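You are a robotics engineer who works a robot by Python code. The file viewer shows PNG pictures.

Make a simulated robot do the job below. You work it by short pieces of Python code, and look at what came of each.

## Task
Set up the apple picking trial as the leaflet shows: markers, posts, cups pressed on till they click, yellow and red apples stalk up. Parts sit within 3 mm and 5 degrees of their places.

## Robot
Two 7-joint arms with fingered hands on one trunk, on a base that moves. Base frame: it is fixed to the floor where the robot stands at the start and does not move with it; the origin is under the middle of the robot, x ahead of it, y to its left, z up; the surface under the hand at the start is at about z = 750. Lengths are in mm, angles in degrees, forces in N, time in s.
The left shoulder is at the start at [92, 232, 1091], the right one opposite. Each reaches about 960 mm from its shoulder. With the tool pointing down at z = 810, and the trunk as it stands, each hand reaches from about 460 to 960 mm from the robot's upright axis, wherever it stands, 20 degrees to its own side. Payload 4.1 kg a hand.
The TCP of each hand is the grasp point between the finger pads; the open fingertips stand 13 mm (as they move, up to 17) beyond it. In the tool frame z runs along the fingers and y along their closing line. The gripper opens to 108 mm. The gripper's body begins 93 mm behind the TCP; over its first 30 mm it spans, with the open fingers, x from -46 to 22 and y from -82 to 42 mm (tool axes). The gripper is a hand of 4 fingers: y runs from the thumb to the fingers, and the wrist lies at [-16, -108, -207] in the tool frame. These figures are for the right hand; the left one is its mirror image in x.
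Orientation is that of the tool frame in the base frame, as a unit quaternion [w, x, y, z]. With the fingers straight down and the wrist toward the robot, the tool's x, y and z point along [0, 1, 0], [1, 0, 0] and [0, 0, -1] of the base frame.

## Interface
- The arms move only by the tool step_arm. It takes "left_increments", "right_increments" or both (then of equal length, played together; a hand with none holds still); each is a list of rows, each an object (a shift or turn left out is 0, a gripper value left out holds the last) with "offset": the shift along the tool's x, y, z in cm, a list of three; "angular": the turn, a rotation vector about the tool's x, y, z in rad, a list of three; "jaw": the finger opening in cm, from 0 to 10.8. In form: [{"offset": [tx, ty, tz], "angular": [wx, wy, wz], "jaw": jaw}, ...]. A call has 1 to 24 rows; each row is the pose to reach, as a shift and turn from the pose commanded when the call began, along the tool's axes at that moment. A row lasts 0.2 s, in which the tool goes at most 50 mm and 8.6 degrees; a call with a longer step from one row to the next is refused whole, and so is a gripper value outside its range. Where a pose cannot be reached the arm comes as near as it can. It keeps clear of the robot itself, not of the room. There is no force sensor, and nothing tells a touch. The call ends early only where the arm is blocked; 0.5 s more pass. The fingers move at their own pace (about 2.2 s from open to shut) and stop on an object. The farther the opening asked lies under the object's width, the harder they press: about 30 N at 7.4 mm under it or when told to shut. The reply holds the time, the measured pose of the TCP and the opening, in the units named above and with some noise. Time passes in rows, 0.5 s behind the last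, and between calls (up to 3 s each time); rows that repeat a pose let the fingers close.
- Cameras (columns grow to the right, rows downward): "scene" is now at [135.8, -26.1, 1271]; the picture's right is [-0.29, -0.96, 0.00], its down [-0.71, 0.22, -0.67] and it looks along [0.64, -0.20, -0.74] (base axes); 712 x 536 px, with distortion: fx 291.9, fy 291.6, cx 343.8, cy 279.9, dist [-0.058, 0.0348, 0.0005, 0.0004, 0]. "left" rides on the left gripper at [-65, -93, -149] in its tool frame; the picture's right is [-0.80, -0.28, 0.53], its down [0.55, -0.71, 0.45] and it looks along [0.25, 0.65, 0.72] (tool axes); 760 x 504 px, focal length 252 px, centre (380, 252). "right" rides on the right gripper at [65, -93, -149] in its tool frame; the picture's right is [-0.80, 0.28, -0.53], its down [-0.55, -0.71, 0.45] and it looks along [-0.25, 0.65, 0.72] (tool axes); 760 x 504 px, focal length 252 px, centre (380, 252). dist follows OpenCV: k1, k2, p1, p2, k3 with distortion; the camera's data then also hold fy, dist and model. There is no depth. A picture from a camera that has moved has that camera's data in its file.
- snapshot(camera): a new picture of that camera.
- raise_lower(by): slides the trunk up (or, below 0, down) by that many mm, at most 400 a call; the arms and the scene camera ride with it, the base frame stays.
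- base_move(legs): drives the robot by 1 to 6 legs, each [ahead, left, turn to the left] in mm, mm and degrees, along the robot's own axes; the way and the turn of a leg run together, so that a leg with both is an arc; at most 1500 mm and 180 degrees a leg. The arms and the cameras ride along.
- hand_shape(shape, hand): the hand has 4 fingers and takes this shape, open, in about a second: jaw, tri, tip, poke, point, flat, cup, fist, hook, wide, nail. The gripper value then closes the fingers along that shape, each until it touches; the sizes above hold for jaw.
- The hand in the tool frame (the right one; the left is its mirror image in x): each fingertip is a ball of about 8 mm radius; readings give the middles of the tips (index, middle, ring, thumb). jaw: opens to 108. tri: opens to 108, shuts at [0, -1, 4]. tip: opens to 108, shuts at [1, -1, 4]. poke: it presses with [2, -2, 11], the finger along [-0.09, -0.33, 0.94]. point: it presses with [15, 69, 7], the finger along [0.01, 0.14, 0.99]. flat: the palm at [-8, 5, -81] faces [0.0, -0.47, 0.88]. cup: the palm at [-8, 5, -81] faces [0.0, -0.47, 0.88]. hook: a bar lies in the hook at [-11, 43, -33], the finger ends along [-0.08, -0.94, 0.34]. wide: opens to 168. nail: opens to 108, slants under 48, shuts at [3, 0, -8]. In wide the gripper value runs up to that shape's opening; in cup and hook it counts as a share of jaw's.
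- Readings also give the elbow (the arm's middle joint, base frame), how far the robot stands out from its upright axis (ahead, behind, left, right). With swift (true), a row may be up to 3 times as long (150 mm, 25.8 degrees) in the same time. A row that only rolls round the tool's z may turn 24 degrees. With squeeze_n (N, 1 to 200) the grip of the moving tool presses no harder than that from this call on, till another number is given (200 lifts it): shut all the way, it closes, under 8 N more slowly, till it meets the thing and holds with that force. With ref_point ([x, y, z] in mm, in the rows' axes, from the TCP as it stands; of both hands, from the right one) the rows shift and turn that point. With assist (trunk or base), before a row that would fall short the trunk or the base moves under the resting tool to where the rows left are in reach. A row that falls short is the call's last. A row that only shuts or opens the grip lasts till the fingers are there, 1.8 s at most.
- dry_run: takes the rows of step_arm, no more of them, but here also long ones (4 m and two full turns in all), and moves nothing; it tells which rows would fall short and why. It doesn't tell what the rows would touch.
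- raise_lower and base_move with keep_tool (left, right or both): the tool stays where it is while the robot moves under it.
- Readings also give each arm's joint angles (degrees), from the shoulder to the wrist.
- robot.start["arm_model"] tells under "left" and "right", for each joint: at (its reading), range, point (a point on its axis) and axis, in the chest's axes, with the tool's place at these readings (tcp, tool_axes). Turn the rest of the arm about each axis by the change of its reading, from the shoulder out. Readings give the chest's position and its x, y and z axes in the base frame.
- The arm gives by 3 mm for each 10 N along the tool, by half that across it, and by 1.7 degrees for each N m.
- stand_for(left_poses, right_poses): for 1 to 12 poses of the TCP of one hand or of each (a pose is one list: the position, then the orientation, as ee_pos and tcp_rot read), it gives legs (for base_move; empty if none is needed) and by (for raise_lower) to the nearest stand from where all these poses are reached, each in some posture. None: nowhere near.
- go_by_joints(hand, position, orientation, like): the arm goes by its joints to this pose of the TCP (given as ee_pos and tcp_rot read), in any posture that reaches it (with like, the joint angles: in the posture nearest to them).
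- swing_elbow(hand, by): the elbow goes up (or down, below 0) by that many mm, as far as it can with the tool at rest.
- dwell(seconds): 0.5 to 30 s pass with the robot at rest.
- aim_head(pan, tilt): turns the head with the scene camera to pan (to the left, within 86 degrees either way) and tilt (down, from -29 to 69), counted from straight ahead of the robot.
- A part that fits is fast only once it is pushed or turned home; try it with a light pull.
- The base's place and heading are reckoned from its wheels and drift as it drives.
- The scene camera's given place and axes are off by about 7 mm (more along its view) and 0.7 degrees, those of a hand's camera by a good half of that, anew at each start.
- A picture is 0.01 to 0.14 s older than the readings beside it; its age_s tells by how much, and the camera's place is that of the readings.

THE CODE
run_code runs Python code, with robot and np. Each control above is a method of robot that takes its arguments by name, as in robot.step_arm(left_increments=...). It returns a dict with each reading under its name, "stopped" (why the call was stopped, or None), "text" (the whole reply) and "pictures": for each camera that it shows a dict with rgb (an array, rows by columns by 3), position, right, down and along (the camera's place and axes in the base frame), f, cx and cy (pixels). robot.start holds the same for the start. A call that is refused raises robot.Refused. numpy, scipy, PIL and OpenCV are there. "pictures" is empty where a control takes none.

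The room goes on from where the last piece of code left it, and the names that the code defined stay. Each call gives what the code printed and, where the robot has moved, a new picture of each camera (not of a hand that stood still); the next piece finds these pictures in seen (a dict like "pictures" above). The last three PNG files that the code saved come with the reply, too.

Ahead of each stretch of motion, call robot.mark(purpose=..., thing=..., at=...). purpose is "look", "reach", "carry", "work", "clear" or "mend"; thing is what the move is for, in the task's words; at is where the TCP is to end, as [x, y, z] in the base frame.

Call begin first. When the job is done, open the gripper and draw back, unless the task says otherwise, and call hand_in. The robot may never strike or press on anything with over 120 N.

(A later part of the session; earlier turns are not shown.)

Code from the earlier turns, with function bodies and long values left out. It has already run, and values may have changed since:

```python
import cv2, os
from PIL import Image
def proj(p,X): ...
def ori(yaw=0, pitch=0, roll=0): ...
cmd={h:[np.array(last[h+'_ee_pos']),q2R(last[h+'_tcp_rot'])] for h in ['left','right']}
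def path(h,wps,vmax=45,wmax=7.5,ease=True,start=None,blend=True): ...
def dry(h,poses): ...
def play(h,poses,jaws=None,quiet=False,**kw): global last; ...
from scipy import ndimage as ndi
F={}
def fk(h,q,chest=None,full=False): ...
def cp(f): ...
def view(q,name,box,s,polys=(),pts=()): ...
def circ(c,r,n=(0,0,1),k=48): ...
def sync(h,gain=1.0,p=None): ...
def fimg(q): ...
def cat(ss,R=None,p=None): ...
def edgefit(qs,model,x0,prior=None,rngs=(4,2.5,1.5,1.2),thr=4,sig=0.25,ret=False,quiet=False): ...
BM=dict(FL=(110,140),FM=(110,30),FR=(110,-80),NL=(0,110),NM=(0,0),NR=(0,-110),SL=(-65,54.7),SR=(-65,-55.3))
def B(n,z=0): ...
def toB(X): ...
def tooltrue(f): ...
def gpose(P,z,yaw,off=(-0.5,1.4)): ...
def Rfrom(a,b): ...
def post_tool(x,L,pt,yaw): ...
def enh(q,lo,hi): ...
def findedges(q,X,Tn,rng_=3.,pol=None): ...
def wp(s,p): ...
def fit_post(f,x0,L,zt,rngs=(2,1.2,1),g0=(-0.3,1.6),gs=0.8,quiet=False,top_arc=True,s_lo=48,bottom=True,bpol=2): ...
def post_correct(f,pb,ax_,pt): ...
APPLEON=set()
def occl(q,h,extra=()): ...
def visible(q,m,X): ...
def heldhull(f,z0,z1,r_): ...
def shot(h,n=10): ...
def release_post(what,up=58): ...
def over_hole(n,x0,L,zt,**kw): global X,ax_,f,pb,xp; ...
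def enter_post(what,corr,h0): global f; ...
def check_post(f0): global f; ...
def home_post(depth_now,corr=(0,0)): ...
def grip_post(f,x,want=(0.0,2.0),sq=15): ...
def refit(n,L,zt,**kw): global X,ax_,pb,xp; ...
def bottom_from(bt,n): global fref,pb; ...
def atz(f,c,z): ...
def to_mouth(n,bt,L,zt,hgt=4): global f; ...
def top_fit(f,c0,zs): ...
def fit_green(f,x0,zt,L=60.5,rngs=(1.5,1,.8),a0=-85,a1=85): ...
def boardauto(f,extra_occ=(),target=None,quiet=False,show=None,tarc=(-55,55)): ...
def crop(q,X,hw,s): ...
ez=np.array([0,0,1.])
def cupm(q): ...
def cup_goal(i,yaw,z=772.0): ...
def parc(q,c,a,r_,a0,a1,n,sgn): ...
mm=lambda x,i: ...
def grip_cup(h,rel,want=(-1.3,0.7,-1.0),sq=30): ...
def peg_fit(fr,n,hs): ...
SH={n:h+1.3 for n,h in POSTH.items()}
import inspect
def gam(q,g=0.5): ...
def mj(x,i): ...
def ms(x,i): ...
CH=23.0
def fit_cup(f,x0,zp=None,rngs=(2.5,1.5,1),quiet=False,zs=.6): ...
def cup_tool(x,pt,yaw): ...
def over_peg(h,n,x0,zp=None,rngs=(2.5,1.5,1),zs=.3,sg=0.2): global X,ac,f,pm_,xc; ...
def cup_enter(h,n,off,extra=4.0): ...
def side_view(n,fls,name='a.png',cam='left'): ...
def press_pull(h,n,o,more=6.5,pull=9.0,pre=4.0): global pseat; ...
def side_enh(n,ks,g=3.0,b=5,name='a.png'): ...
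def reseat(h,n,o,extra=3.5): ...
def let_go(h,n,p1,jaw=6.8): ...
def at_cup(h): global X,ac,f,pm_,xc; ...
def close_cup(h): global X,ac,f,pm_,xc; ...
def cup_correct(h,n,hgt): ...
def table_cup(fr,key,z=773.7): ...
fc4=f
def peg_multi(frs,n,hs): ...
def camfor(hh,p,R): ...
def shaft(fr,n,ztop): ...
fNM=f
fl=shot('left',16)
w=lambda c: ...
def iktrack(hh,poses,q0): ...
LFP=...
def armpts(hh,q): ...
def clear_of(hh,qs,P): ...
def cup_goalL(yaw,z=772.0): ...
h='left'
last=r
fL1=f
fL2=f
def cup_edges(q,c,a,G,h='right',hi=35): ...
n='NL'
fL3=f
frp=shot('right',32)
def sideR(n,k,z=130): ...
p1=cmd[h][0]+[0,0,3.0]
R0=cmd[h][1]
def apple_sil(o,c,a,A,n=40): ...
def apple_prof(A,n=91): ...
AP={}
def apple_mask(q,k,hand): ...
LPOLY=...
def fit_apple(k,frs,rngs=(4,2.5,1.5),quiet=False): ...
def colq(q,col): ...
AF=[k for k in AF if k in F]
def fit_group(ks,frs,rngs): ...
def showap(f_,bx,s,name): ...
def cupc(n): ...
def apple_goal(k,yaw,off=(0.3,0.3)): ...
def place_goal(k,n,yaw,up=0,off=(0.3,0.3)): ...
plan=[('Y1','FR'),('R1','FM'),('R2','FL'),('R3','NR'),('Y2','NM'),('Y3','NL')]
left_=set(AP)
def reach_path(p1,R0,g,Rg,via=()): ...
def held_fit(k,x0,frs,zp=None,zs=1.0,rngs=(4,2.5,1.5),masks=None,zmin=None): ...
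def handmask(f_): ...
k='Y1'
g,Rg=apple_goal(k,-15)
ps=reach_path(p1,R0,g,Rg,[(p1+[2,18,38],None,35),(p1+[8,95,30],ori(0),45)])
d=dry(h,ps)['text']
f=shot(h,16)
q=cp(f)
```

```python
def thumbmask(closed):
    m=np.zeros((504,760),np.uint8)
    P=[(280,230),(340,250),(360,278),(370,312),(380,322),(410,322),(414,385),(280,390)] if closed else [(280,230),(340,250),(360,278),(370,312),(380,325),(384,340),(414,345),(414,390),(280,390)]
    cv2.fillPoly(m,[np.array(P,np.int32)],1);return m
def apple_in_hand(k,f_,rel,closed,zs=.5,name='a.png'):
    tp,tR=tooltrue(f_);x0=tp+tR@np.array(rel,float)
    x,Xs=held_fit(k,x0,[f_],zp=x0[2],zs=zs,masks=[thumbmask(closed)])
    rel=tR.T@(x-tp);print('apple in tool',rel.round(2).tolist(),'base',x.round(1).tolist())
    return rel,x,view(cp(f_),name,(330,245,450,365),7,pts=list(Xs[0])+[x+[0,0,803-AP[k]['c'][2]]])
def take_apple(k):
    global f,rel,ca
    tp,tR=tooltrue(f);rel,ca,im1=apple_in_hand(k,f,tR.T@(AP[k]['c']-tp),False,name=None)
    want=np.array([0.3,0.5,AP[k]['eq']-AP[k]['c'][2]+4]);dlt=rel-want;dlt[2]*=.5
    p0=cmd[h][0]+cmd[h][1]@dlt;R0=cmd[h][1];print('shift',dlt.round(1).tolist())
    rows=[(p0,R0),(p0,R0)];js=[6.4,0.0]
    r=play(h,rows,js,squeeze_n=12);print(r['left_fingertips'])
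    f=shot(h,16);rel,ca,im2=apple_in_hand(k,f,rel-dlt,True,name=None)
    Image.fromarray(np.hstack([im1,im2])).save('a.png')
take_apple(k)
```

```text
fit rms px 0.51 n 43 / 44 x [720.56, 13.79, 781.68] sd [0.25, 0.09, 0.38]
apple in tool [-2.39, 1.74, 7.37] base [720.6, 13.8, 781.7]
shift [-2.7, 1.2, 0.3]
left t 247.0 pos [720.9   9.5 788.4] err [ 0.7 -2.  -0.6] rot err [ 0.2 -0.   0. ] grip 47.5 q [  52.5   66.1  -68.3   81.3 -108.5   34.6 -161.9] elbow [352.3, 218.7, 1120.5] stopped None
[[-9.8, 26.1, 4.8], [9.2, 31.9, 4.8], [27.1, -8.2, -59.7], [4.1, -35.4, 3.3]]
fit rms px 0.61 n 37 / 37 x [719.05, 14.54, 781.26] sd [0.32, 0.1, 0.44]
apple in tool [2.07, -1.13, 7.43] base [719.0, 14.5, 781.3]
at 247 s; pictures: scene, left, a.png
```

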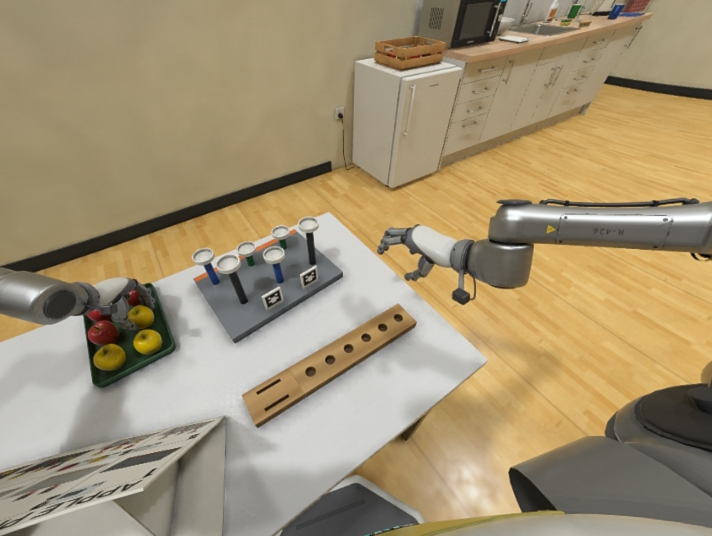

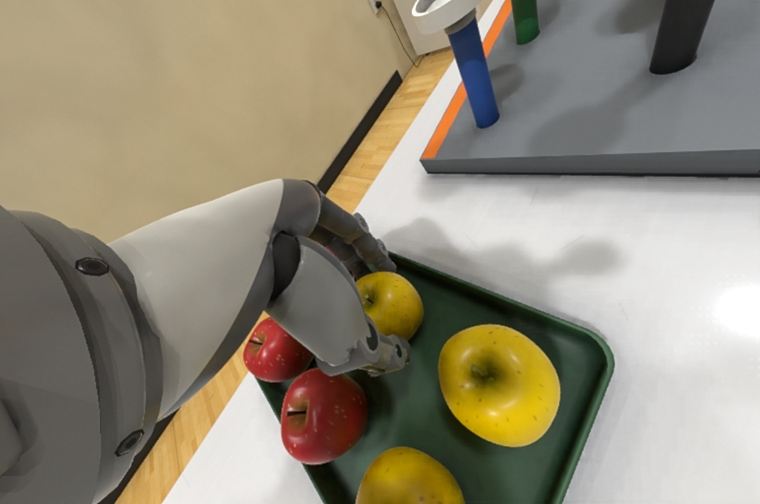

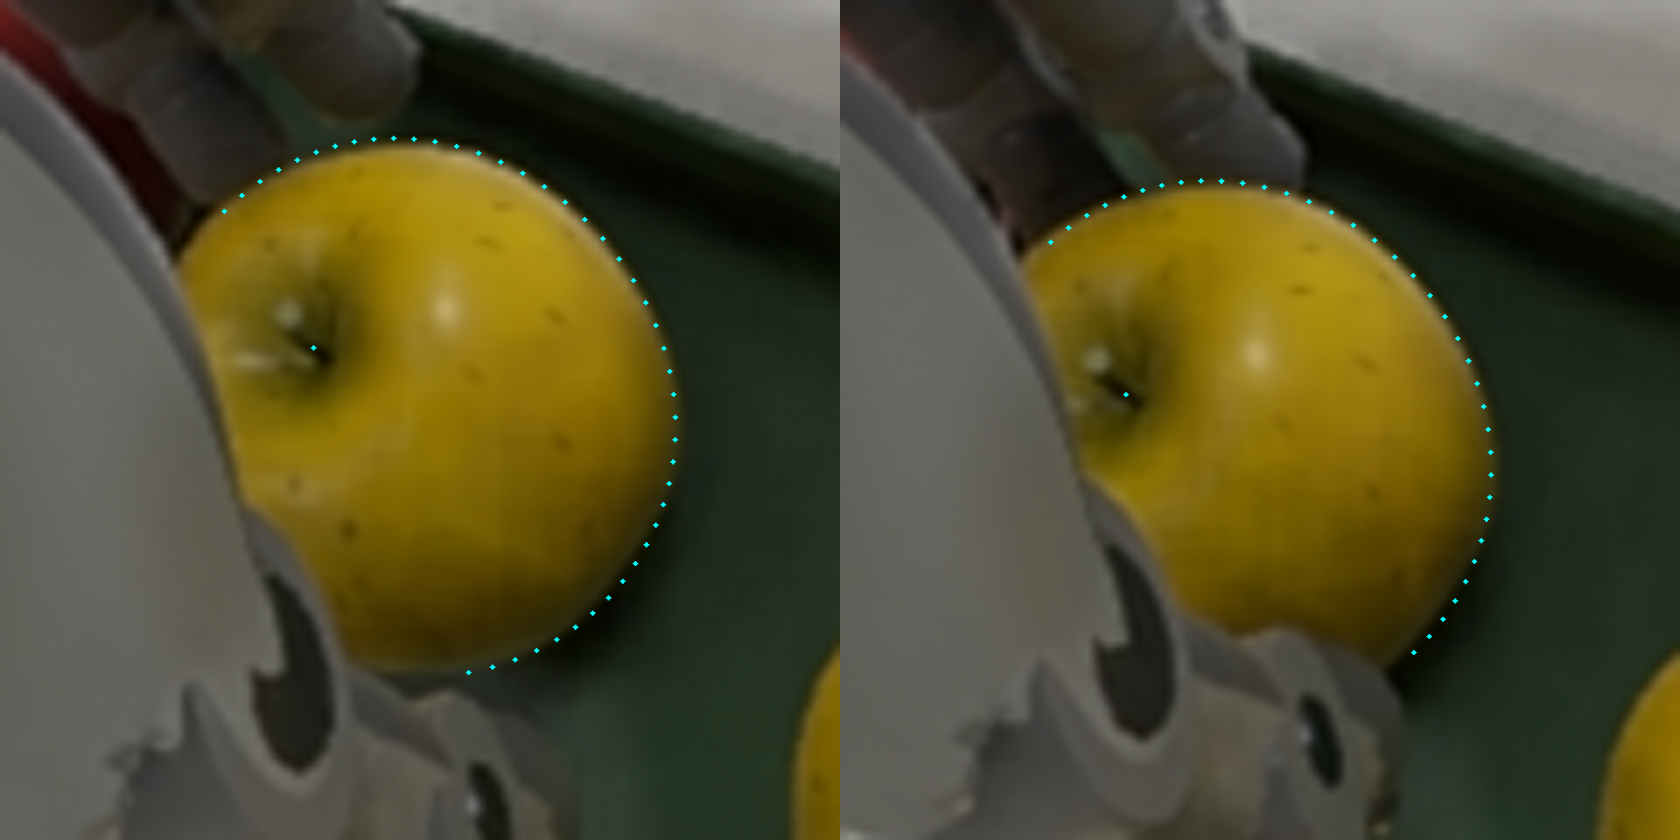

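```python
n='FR';pa,Ra=place_goal(k,n,-5,up=14,off=rel[:2])
robot.mark(purpose='carry',thing='yellow apple to the far right cup',at=(pa-[0,0,14]).tolist())
p=cmd[h][0];r=play(h,path(h,[(p+[0,0,20],None,14),(p+[2,-6,70],None,35)]));print(r['left_fingertips'])
f=shot(h,16);rel,ca,im=apple_in_hand(k,f,rel,True)
```

```text
left t 248.3 pos [724.    5.6 860.2] err [1.8 0.1 1.2] rot err [ 0.2 -0.   0. ] grip 44.4 q [  57.3   70.1  -66.4   86.2 -105.6   41.  -161. ] elbow [350.2, 223.6, 1156.3] stopped None
[[-9.8, 25.9, 4.6], [10.1, 29.8, 3.5], [27.7, -4.5, -69.5], [2.5, -33.2, 3.1]]
fit rms px 0.8 n 35 / 35 x [723.11, 7.71, 850.18] sd [0.34, 0.1, 0.45]
apple in tool [2.25, -0.01, 7.67] base [723.1, 7.7, 850.2]
at 248 s; pictures: scene, left, a.png
```

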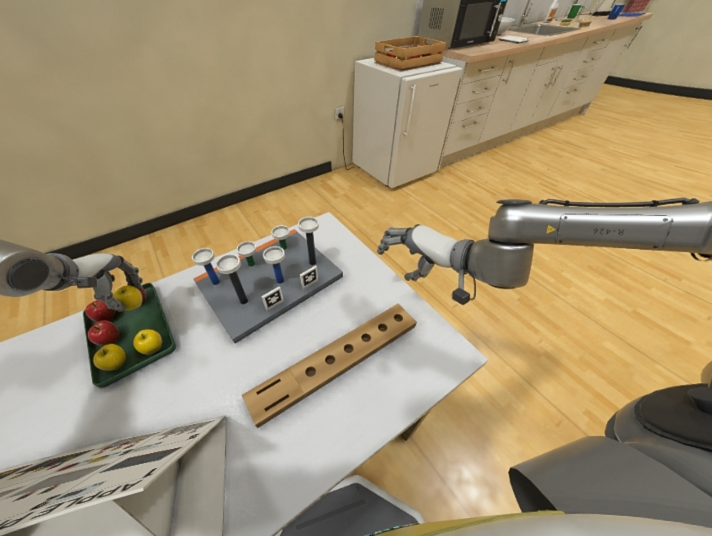

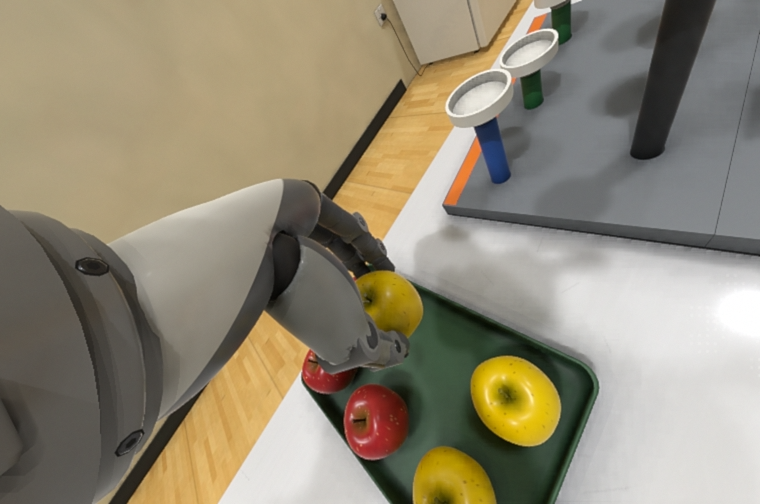

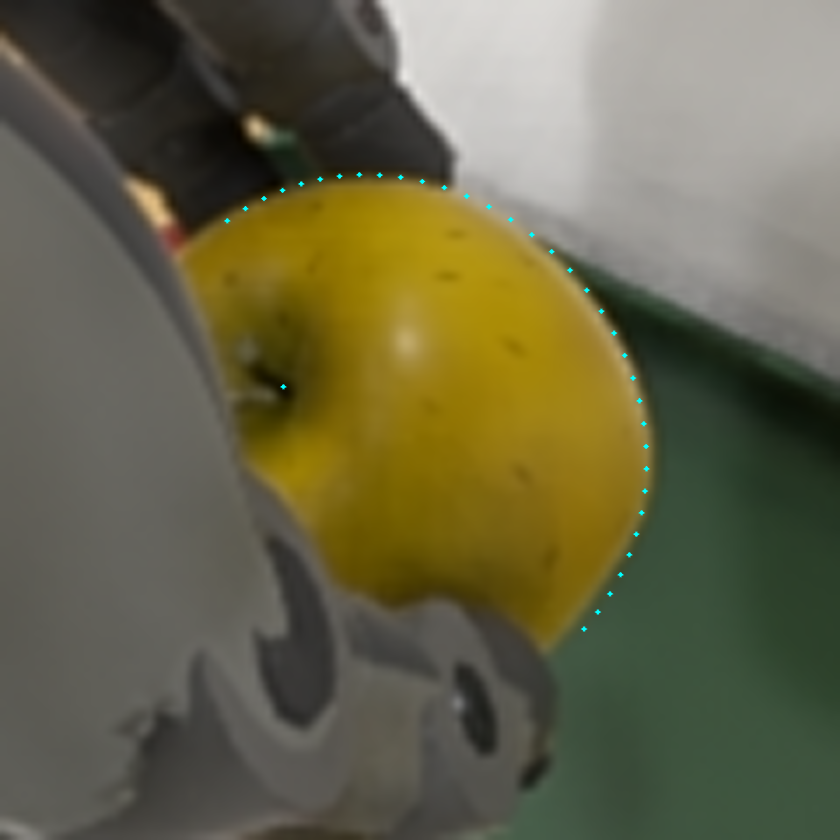

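```python
def cup_fit(n,frs):
    qs=[cp(f_) for f_ in frs]
    m=lambda x,i:cat([parc(qs[i],x,ez,23.1,130,230,20,1),parc(qs[i],x,ez,25.7,100,260,20,0),parc(qs[i],x-[0,0,11.2],ez,25.7,-60,60,20,0)])
    x=edgefit(qs,m,cupc(n),rngs=(2,1.5,1),prior=lambda x:(x[2]-cupc(n)[2])/.3,quiet=True);print(n,'cup off',np.round(toB(x)-np.r_[BM[n],SH[n]+CH],2).tolist());return x
CC={}
for n_ in ('FR','FM','NM','NR'): CC[n_]=cup_fit(n_,[fL3])
CC['FL']=cup_fit('FL',[fNM])
def hover_pose(k,n,yaw,up):
    R=ori(yaw);c=np.r_[CC[n][:2],cupc(n)[2]-9.5+AP[k]['c'][2]-AP[k]['bot']+up];return c-R@rel,R
pa,Ra=hover_pose(k,n,-5,14)
ps=path(h,[(np.array([755,-70,935.]),ori(-12),45),(np.array([852,-310,935.]),Ra,45),(pa+[-3,6,30],Ra,35),(pa,Ra,15)])
d=dry(h,ps)['text'];print(len(ps),d[:80]);assert d.startswith('every')
play(h,ps)
def over_cup(k,n,side=True,sg=.2):
    global f,fs_,rel,ca
    f=shot(h,16)
    if sg: sync(h,sg,F[f][1])
    q=boardauto(f,heldhull(f,-25,38,34),None);tp,tR=tooltrue(f)
    rel,ca,im=apple_in_hand(k,f,rel,True,name=None,zs=.4)
    seat=np.r_[CC[n][:2],cupc(n)[2]-9.5+AP[k]['c'][2]-AP[k]['bot']];off=ca-seat;print('off seat',off.round(2).tolist(),'tool-cmd',(tp-cmd[h][0]).round(1).tolist())
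    im=view(q,None,(330,245,450,365),6,[circ(CC[n],25.8),(np.vstack([apple_sil(q['position'],ca,ez,AP[k]['A'])[0]]*2),(0,255,255))])
    fs_=shot('right',24);qr=boardauto(fs_,[np.vstack([circ(ca-[0,0,30],50,k=16),circ(ca+[0,0,200],80,k=16)])],None,quiet=True)
    u=proj(qr,ca-[0,0,12])[0].astype(int)
    im2=view(gam(qr,.8),None,(u[0]-36,u[1]-36,u[0]+36,u[1]+36),10,[circ(CC[n],25.8),(np.vstack([apple_sil(qr['position'],ca,ez,AP[k]['A'])[0]]*2),(0,255,255))])
    Image.fromarray(np.hstack([im,im2])).save('a.png');return off
off=over_cup(k,n)
```

```text
FR cup off [-0.65, 0.54, 0.14]
FM cup off [-0.63, 0.08, -0.37]
NM cup off [-0.99, 0.41, 0.57]
NR cup off [-0.86, 0.79, 0.11]
FL cup off [-0.96, -0.01, -0.15]
14 every row is in reach
left fingertips at the last pose, as now bent (base frame)
left t 252.3 pos [ 877.2 -370.7  880.1] err [0.5 0.7 0.2] rot err [ 0.3  0.1 -0.1] grip 42.9 q [  82.3   12.4  -68.3   31.6 -120.2   53.7 -143.4] elbow [511.7, -137.2, 1146.0] stopped None
left tool [ 876.9 -370.8  880. ] d [0.2 0.6 0.1] drot [0.36, 0.16, 0.03]
fit rms px 0.16 n 36 / 40 x [-0.55, -1.64, 0.09, -0.06, -0.02, 0.07, 10.16, 0.27] sd [0.45, 0.46, 0.35, 0.08, 0.09, 0.06, 0.08, 0.12]
fit rms px 0.58 n 34 / 36 x [878.13, -365.56, 872.09] sd [0.26, 0.12, 0.37]
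apple in tool [3.53, 0.4, 7.86] base [878.1, -365.6, 872.1]
off seat [1.26, 3.61, 13.89] tool-cmd [0.7, 2.2, 0.0]
at 252 s; pictures: scene, left, a.png
```

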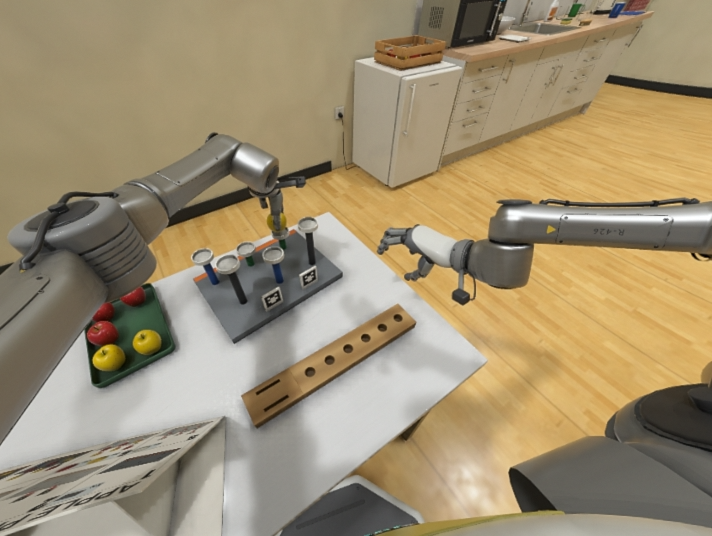

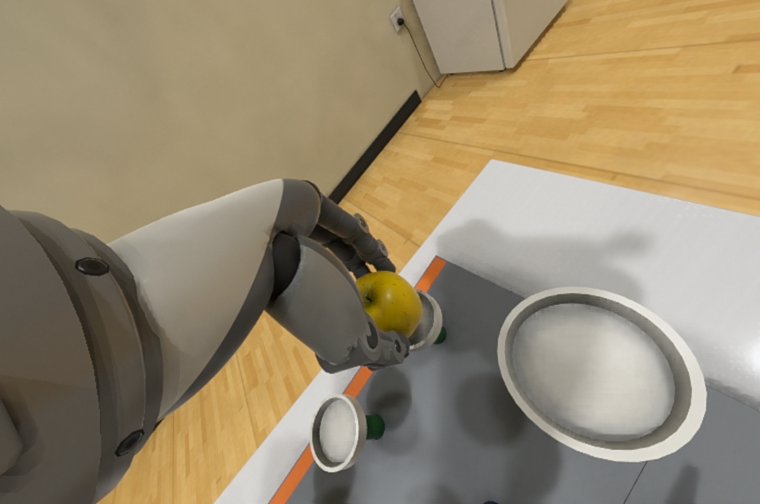

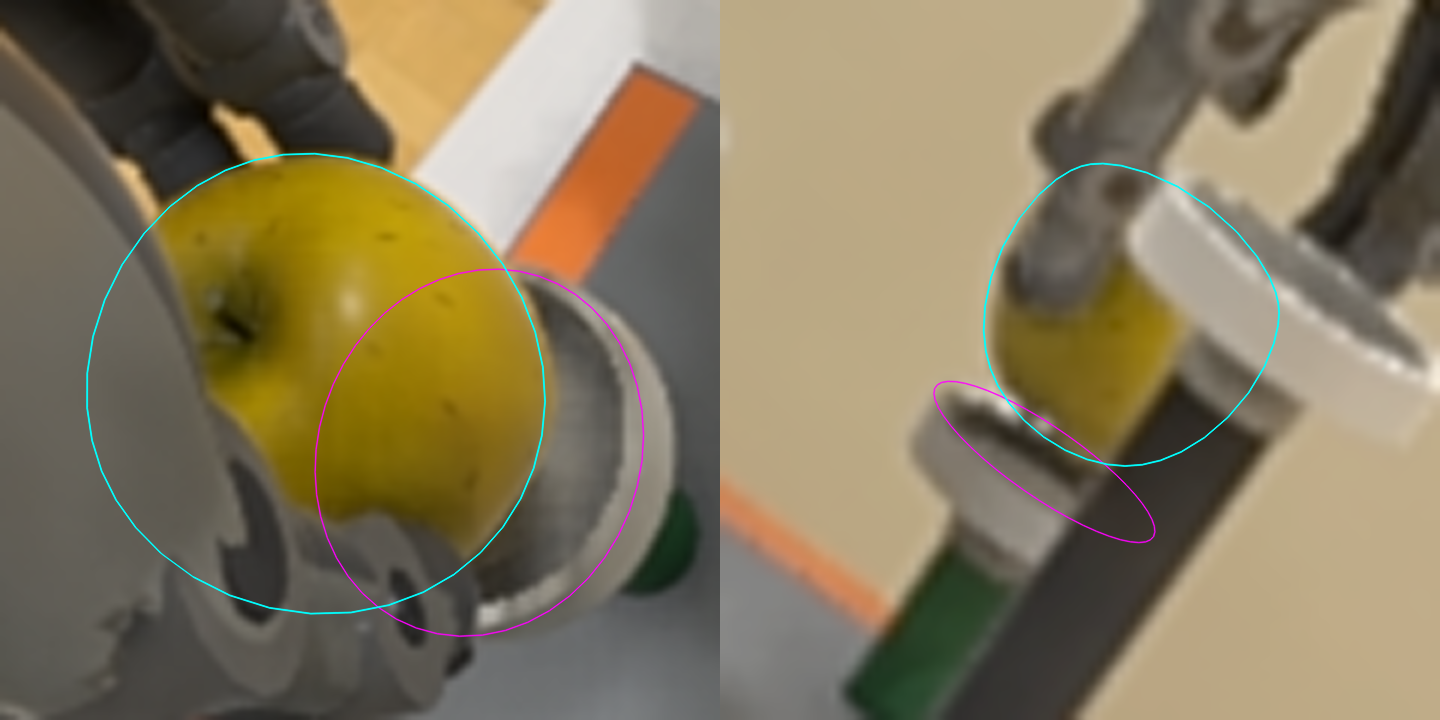

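```python
p=cmd[h][0]-np.array([1.1,3.2,0])
play(h,path(h,[(p-[0,0,5],None,5),(p-[0,0,off[2]+1.0],None,4)],ease=False));print(last['left_fingertips'])
off=over_cup(k,n,sg=0)
```

```text
left t 253.7 pos [ 876.2 -373.2  864.6] err [ 0.6  1.3 -0.4] rot err [0.3 0.2 0. ] grip 42.9 q [  81.6   11.   -68.7   29.9 -120.6   52.3 -143.4] elbow [508.0, -144.5, 1138.1] stopped None
[[-9.5, 26.0, 5.4], [10.1, 29.8, 3.5], [27.4, -5.7, -71.0], [2.5, -33.2, 3.1]]
fit rms px 0.11 n 35 / 37 x [0.2, -1.07, 0.47, 0.02, -0.0, 0.02, 10.15, 0.23] sd [0.42, 0.43, 0.34, 0.08, 0.08, 0.05, 0.08, 0.12]
fit rms px 0.49 n 34 / 34 x [875.75, -370.47, 857.42] sd [0.27, 0.11, 0.38]
apple in tool [2.66, -0.49, 7.75] base [875.8, -370.5, 857.4]
off seat [-1.12, -1.3, -0.78] tool-cmd [0.4, 1.3, 0.1]
at 254 s; pictures: scene, left, a.png
```

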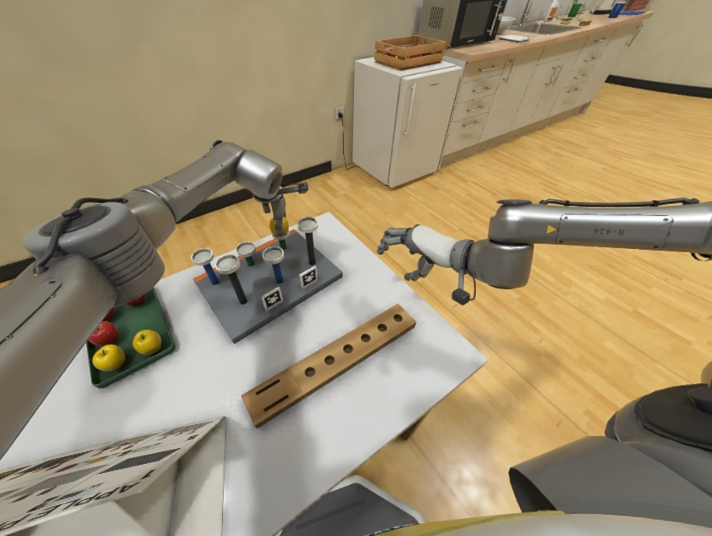

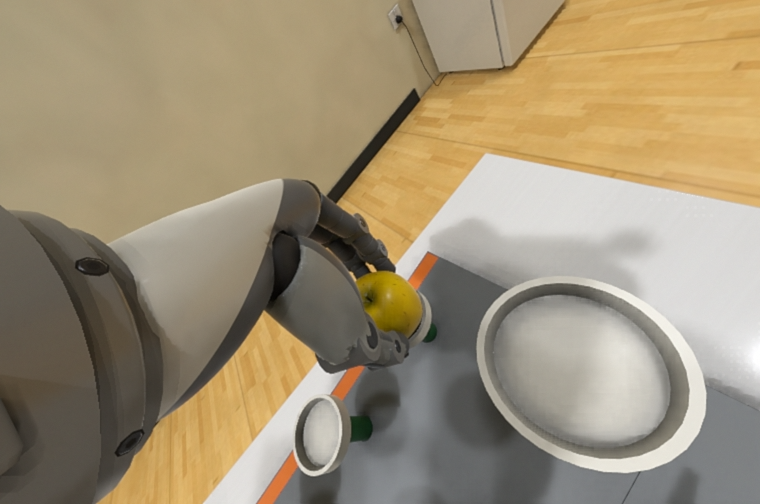

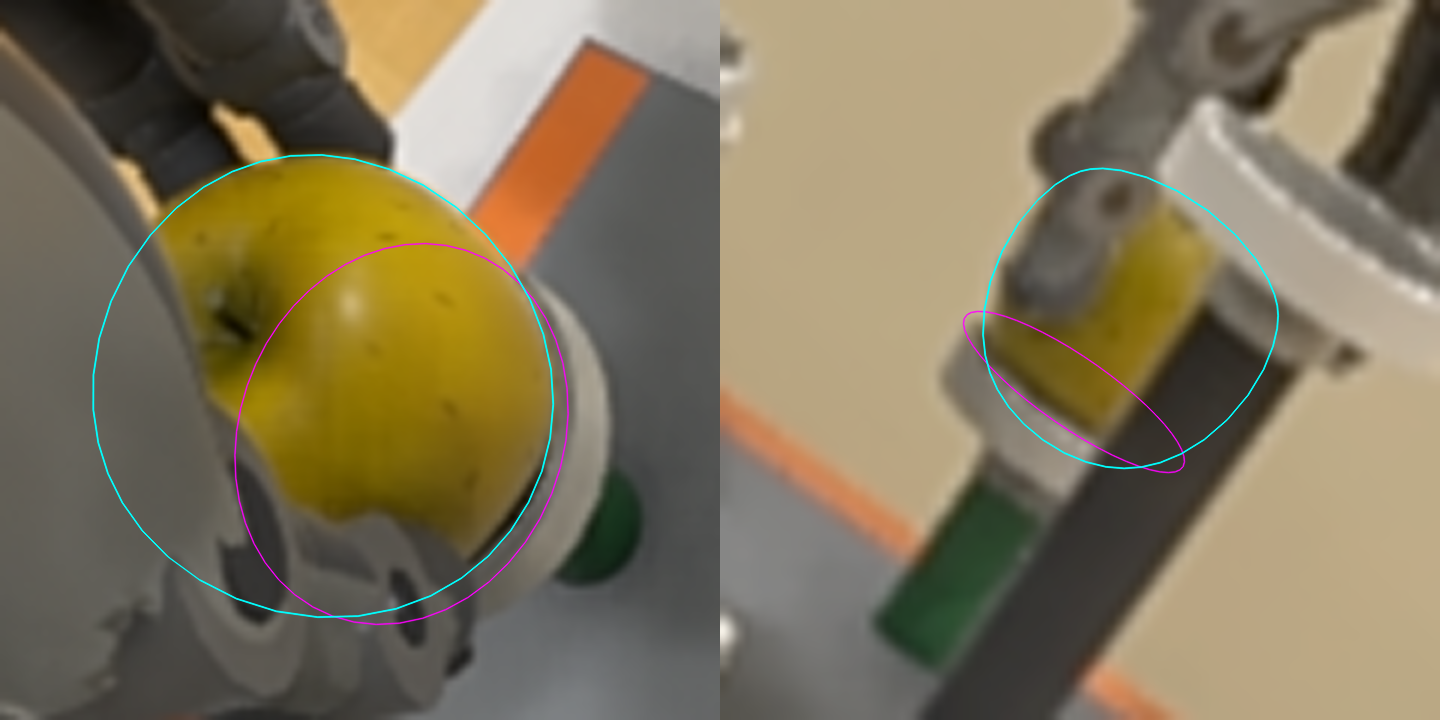

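```python
fprev=f
play(h,path(h,[(cmd[h][0]+[1.2,0.7,-3.2],None,4)],ease=False));print(last['left_fingertips'])
off=over_cup(k,n,sg=0)
def hand_shift(f1,f2):
    a=F[f1][1]['f32'][280:325,378:412].mean(2);b=F[f2][1]['f32'][280:325,378:412].mean(2)
    hp=lambda z:(z-ndi.gaussian_filter(z,2.5)).astype(np.float32)
    W=np.eye(2,3,dtype=np.float32);cc,W=cv2.findTransformECC(hp(a),hp(b),W,cv2.MOTION_TRANSLATION,(3,100,1e-5),None,1);print('skin moved px',W[:,2].round(2).tolist(),round(cc,2))
hand_shift(fprev,f)
```

```text
left t 254.5 pos [ 877.  -374.9  865.1] err [ 0.2 -1.1  3.3] rot err [ 0.3  0.  -0.1] grip 42.8 q [  81.5   10.5  -68.5   28.8 -120.4   51.9 -144.2] elbow [505.1, -147.9, 1139.9] stopped None
[[-9.5, 26.0, 5.4], [10.1, 29.8, 3.5], [27.4, -5.7, -71.0], [2.5, -33.2, 3.1]]
fit rms px 0.18 n 36 / 36 x [-0.63, -1.01, -0.94, 0.01, 0.05, 0.07, 10.19, 0.24] sd [0.39, 0.41, 0.34, 0.08, 0.08, 0.05, 0.07, 0.12]
fit rms px 0.49 n 35 / 35 x [876.61, -370.25, 856.5] sd [0.26, 0.11, 0.37]
apple in tool [2.76, -0.36, 7.8] base [876.6, -370.3, 856.5]
off seat [-0.26, -1.09, -1.7] tool-cmd [-0.1, 0.7, 2.5]
skin moved px [-0.10000000149011612, -0.009999999776482582] 0.98
at 254 s; pictures: scene, a.png
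```

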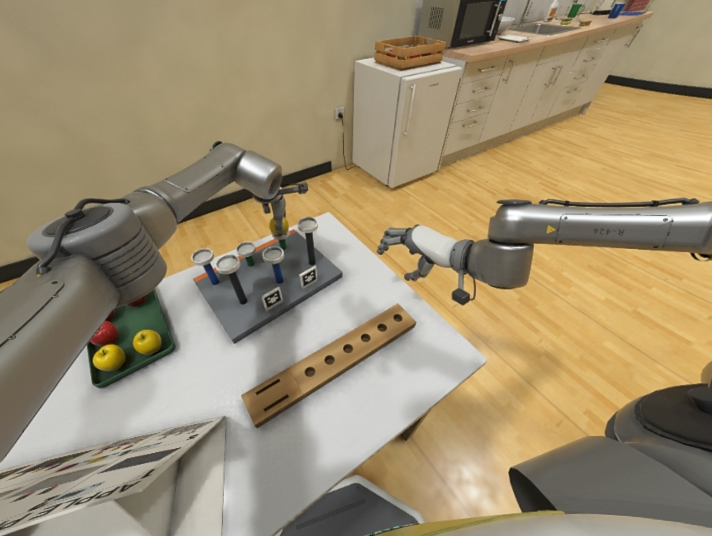

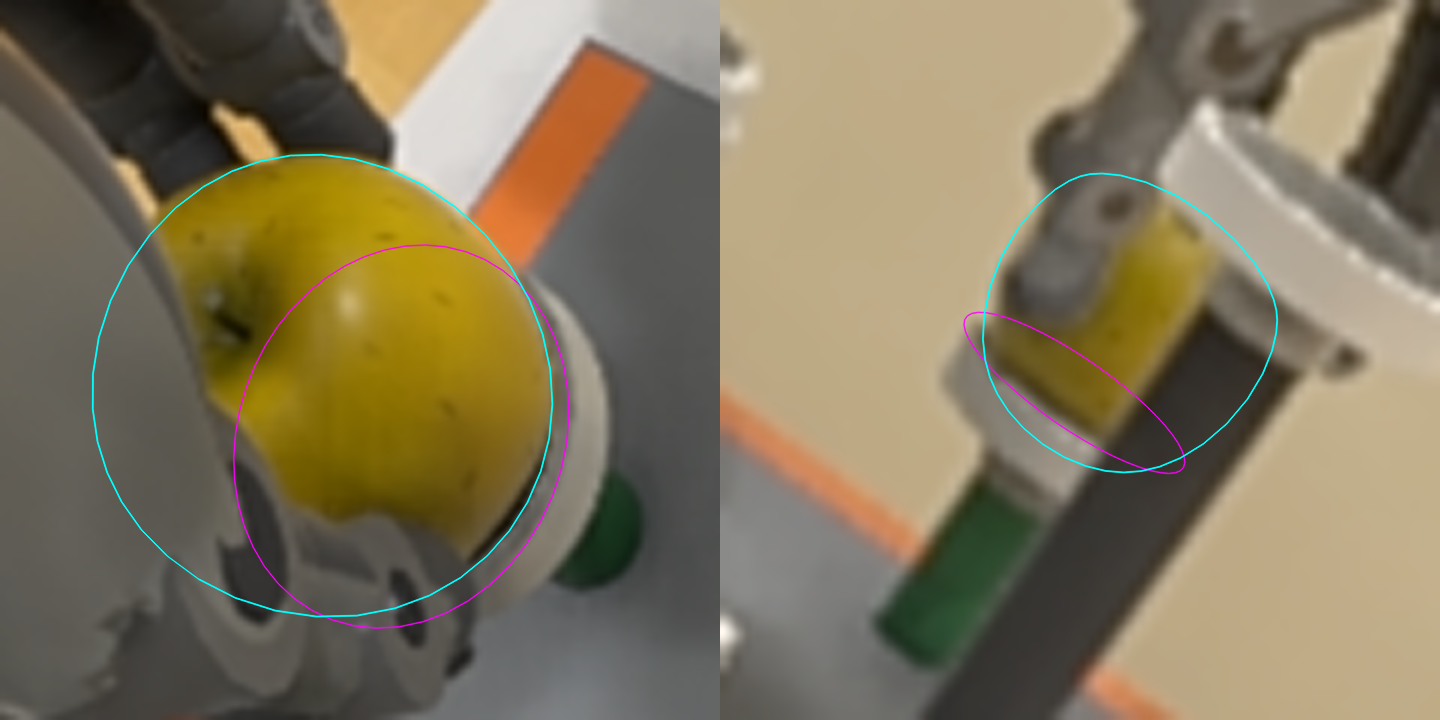

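```python
SEAT=-1.7
def drop_and_next(n,k2,yaw,via,unload=2.0,jaw=7.0):
    global k,f,g,Rg
    p1=cmd[h][0]+[0,0,unload];R0=cmd[h][1]
    g,Rg=apple_goal(k2,yaw,off=(0.3,0.5))
    ps=path(h,[(p1+[0,0,25],None,18),(p1+[0,2,52],None,30)]+via+[(g+[0,-10,72],Rg,45),(g+[0,0,42],Rg,30),(g,Rg,15)],start=(p1,R0))
    d=dry(h,ps)['text'];qq=iktrack(h,ps,last['left_joint angles']);cl=clear_of(h,qq[-5:],LFP);print(len(ps),d[:170].split('\n')[0],'leaflet',round(cl));assert d.startswith('every') and cl>25
    robot.mark(purpose='clear',thing='apple in cup '+n,at=(p1+[0,0,52]).tolist())
    play(h,[(p1,R0),(p1,R0)],[None,jaw],quiet=True);APPLEON.add(n);DONE[n]=AP.pop(k);k=k2
    robot.mark(purpose='reach',thing=('red' if k2[0]=='R' else 'yellow')+' apple',at=g.tolist())
    play(h,ps);print('leaflet',round(clear_of(h,[last['left_joint angles']],LFP)),last['left_fingertips'])
    f=shot(h,16);sync(h,0.3,F[f][1]);q=cp(f)
    view(q,'a.png',(315,235,465,385),6,[np.vstack([apple_sil(q['position'],AP[k]['c'],ez,AP[k]['A'])[0]]*2)])
DONE={}
g,Rg=apple_goal('R1',10)
for yw in (3,10,18):
    g,Rg=apple_goal('R1',yw);ps=path(h,[(cmd[h][0]+[0,0,52],None),(np.array([835,-160,918.]),ori(2)),(g+[0,-10,72],Rg),(g,Rg)]);qq=iktrack(h,ps,last['left_joint angles'])
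    print(yw,qq[-1].round().tolist(),fk(h,qq[-1],full=True)[2][3].round().tolist(),round(clear_of(h,qq[-1:],LFP)))
```

```text
3 [59.0, 58.0, -70.0, 64.0, -112.0, 39.0, -149.0] [399.0, 171.0, 1118.0] 66
10 [60.0, 57.0, -71.0, 66.0, -119.0, 43.0, -137.0] [405.0, 167.0, 1123.0] 70
18 [61.0, 57.0, -72.0, 67.0, -125.0, 48.0, -124.0] [411.0, 161.0, 1126.0] 74
at 254 s; pictures: none, as the robot has not moved
```

```python
drop_and_next('FR','R1',10,[(np.array([836,-160,918.]),ori(3),45)])
fsR=shot('right',24);qr=cp(fsR);u=proj(qr,cupc('FR')+[0,0,15])[0].astype(int)
view(gam(qr,.8),'b.png',(u[0]-36,u[1]-36,u[0]+36,u[1]+36),10)
```

```text
17 every row is in reach leaflet 71
left t 260.4 pos [799.5  41.6 789.8] err [ 0.1 -1.1  0.3] rot err [-0.2 -0.   0.1] grip 70.9 q [  59.1   57.3  -68.8   66.2 -120.4   43.9 -136.6] elbow [402.8, 169.3, 1115.9] stopped None
leaflet 67 [[-9.2, 43.2, 4.7], [9.9, 41.6, 3.6], [27.5, -6.7, -59.6], [5.2, -42.1, 3.3]]
left tool [799.5  41.5 790.3] d [ 0.  -1.1  0.7] drot [-0.14, 0.04, -0.04]
at 260 s; pictures: scene, left, a.png, b.png
```

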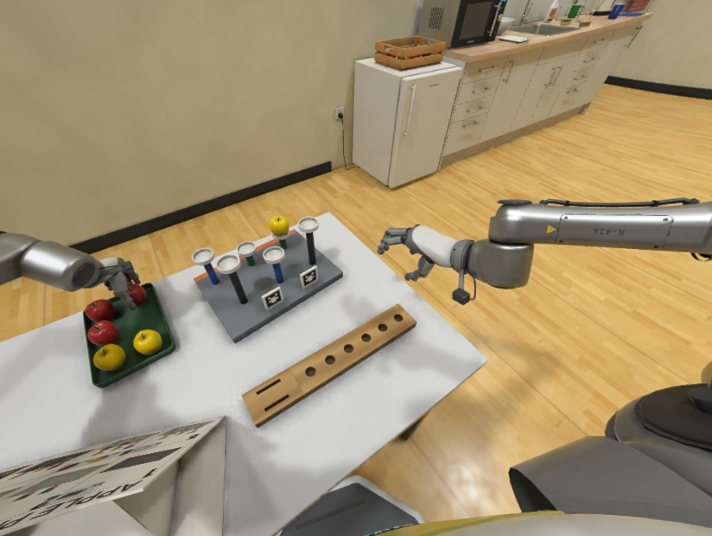

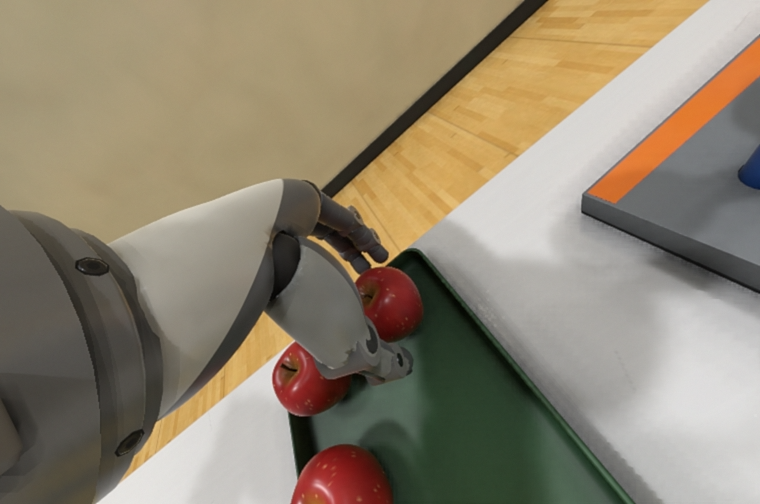

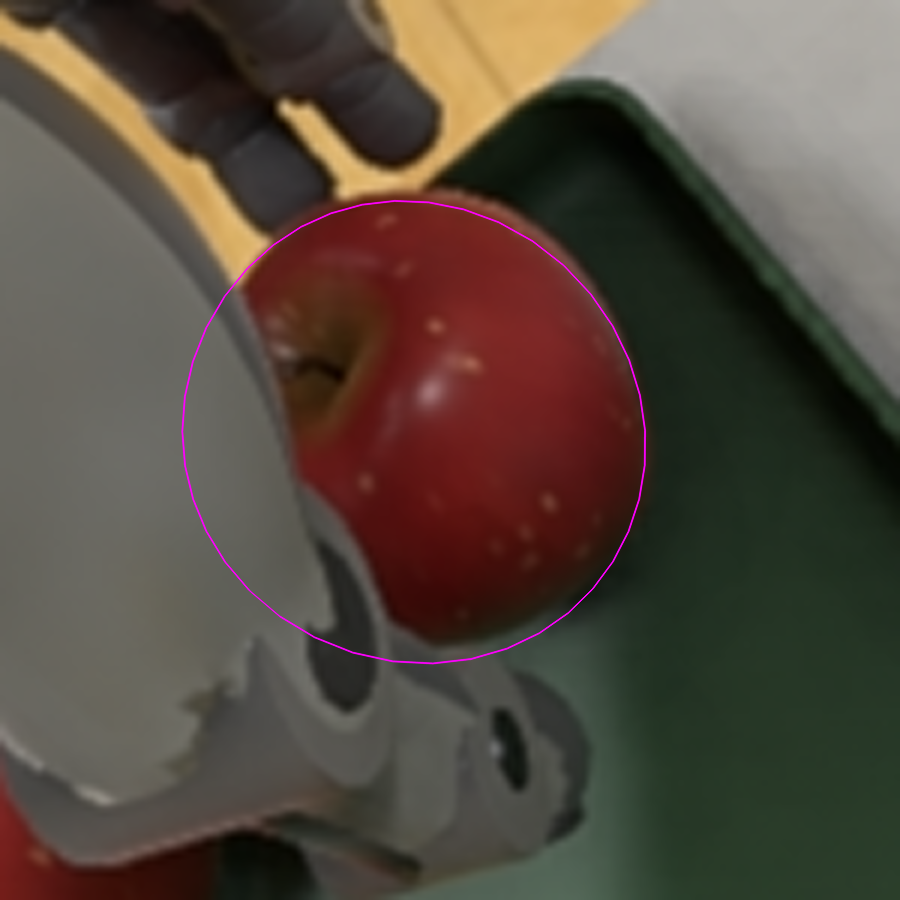

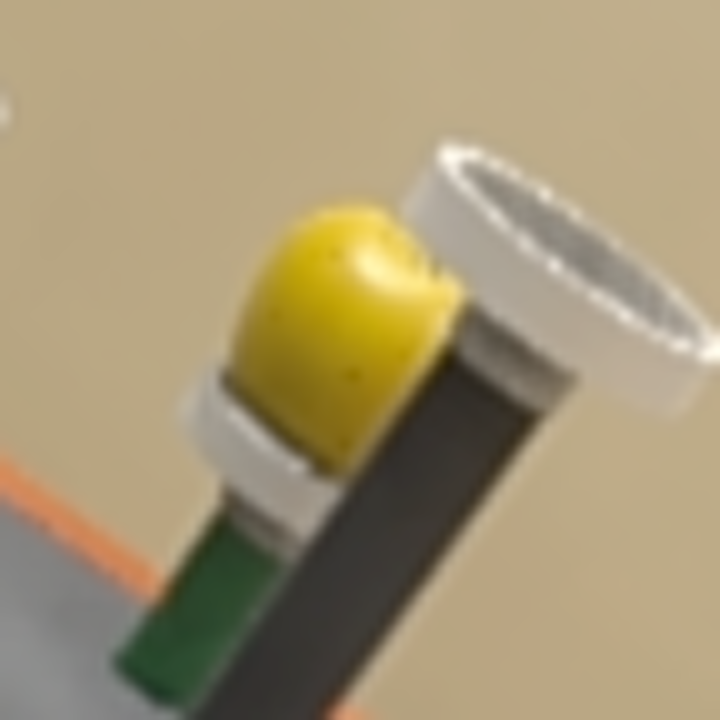

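```python
def take_apple(k,wx=-0.8,wy=0.8):
    global f,rel,ca
    tp,tR=tooltrue(f);rel,ca,im1=apple_in_hand(k,f,tR.T@(AP[k]['c']-tp),False,name=None)
    want=np.array([wx,wy,AP[k]['eq']-AP[k]['c'][2]+4]);dlt=(rel-want)*[.7,.8,.5]
    p0=cmd[h][0]+cmd[h][1]@dlt;R0=cmd[h][1];print('shift',dlt.round(1).tolist())
    r=play(h,[(p0,R0),(p0,R0)],[6.5,0.0],squeeze_n=12);print(r['left_fingertips'])
    f=shot(h,16);rel,ca,im2=apple_in_hand(k,f,rel-dlt,True,name=None)
    Image.fromarray(np.hstack([im1,im2])).save('b.png')
    assert 40<r['left_grip_width']<56 and abs(rel[0])<5
def carry_apple(k,n,yaw,via,up=12):
    pa,Ra=hover_pose(k,n,yaw,up);p=cmd[h][0]
    ps=path(h,[(p+[0,0,20],None,14),(p+[0,-6,70],None,35)]+[(np.array(v,float),Ra if i==len(via)-1 else None,45) for i,v in enumerate(via)]+[(pa+[-1,5,28],Ra,35),(pa,Ra,15)])
    d=dry(h,ps)['text'];print(len(ps),d[:170].split('\n')[0]);assert d.startswith('every')
    robot.mark(purpose='carry',thing=('red' if k[0]=='R' else 'yellow')+' apple to cup '+n,at=(pa-[0,0,up+1.7]).tolist())
    r=play(h,ps);print(r['left_fingertips'])
for n_ in ('FR','FM','NM','NR','FL'): CC[n_]=(CC[n_]+cupc(n_))/2
take_apple(k)
n='FM';carry_apple(k,n,0,[(808,-50,932),(828,-215,932)])
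off=over_cup(k,n);fFM=f
```

```text
fit rms px 0.92 n 40 / 40 x [801.64, 42.39, 783.78] sd [0.24, 0.15, 0.4]
apple in tool [0.47, 2.3, 6.47] base [801.6, 42.4, 783.8]
shift [0.9, 1.2, 0.5]
left t 262.1 pos [800.   42.8 789.3] err [-0.5 -0.6  0.1] rot err [-0.1 -0.   0.1] grip 47.5 q [  59.    57.2  -68.9   65.9 -120.3   43.7 -136.8] elbow [404.0, 168.8, 1115.9] stopped None
[[-8.4, 29.8, 3.9], [10.2, 29.9, 4.5], [26.6, -6.9, -61.4], [2.7, -32.5, 2.7]]
fit rms px 0.86 n 37 / 37 x [803.56, 42.84, 780.78] sd [0.28, 0.16, 0.43]
apple in tool [-0.58, 1.87, 6.19] base [803.6, 42.8, 780.8]
14 every row is in reach
left t 266.1 pos [ 833.3 -267.7  876.1] err [ 0.5 -0.2 -1.7] rot err [ 0.1 -0.1  0. ] grip 44.3 q [  76.9   31.6  -70.4   61.9 -125.6   60.7 -127.1] elbow [503.3, -5.0, 1145.3] stopped None
[[-8.4, 28.6, 4.4], [10.2, 29.9, 4.5], [26.9, -4.6, -71.1], [2.5, -31.8, 3.5]]
left tool [ 833.6 -266.8  875.4] d [ 0.8  0.7 -2.4] drot [0.09, 0.14, 0.04]
fit rms px 0.09 n 67 / 68 x [0.36, -0.43, -0.49, 0.01, -0.0, 0.05, 10.14, 0.19] sd [0.32, 0.36, 0.19, 0.06, 0.07, 0.03, 0.06, 0.1]
fit rms px 0.99 n 37 / 37 x [835.25, -266.76, 870.01] sd [0.26, 0.12, 0.36]
apple in tool [-0.28, 1.98, 5.84] base [835.2, -266.8, 870.0]
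off seat [0.57, 1.36, 10.41] tool-cmd [0.3, 0.9, -1.5]
at 266 s; pictures: scene, left, b.png, a.png
```

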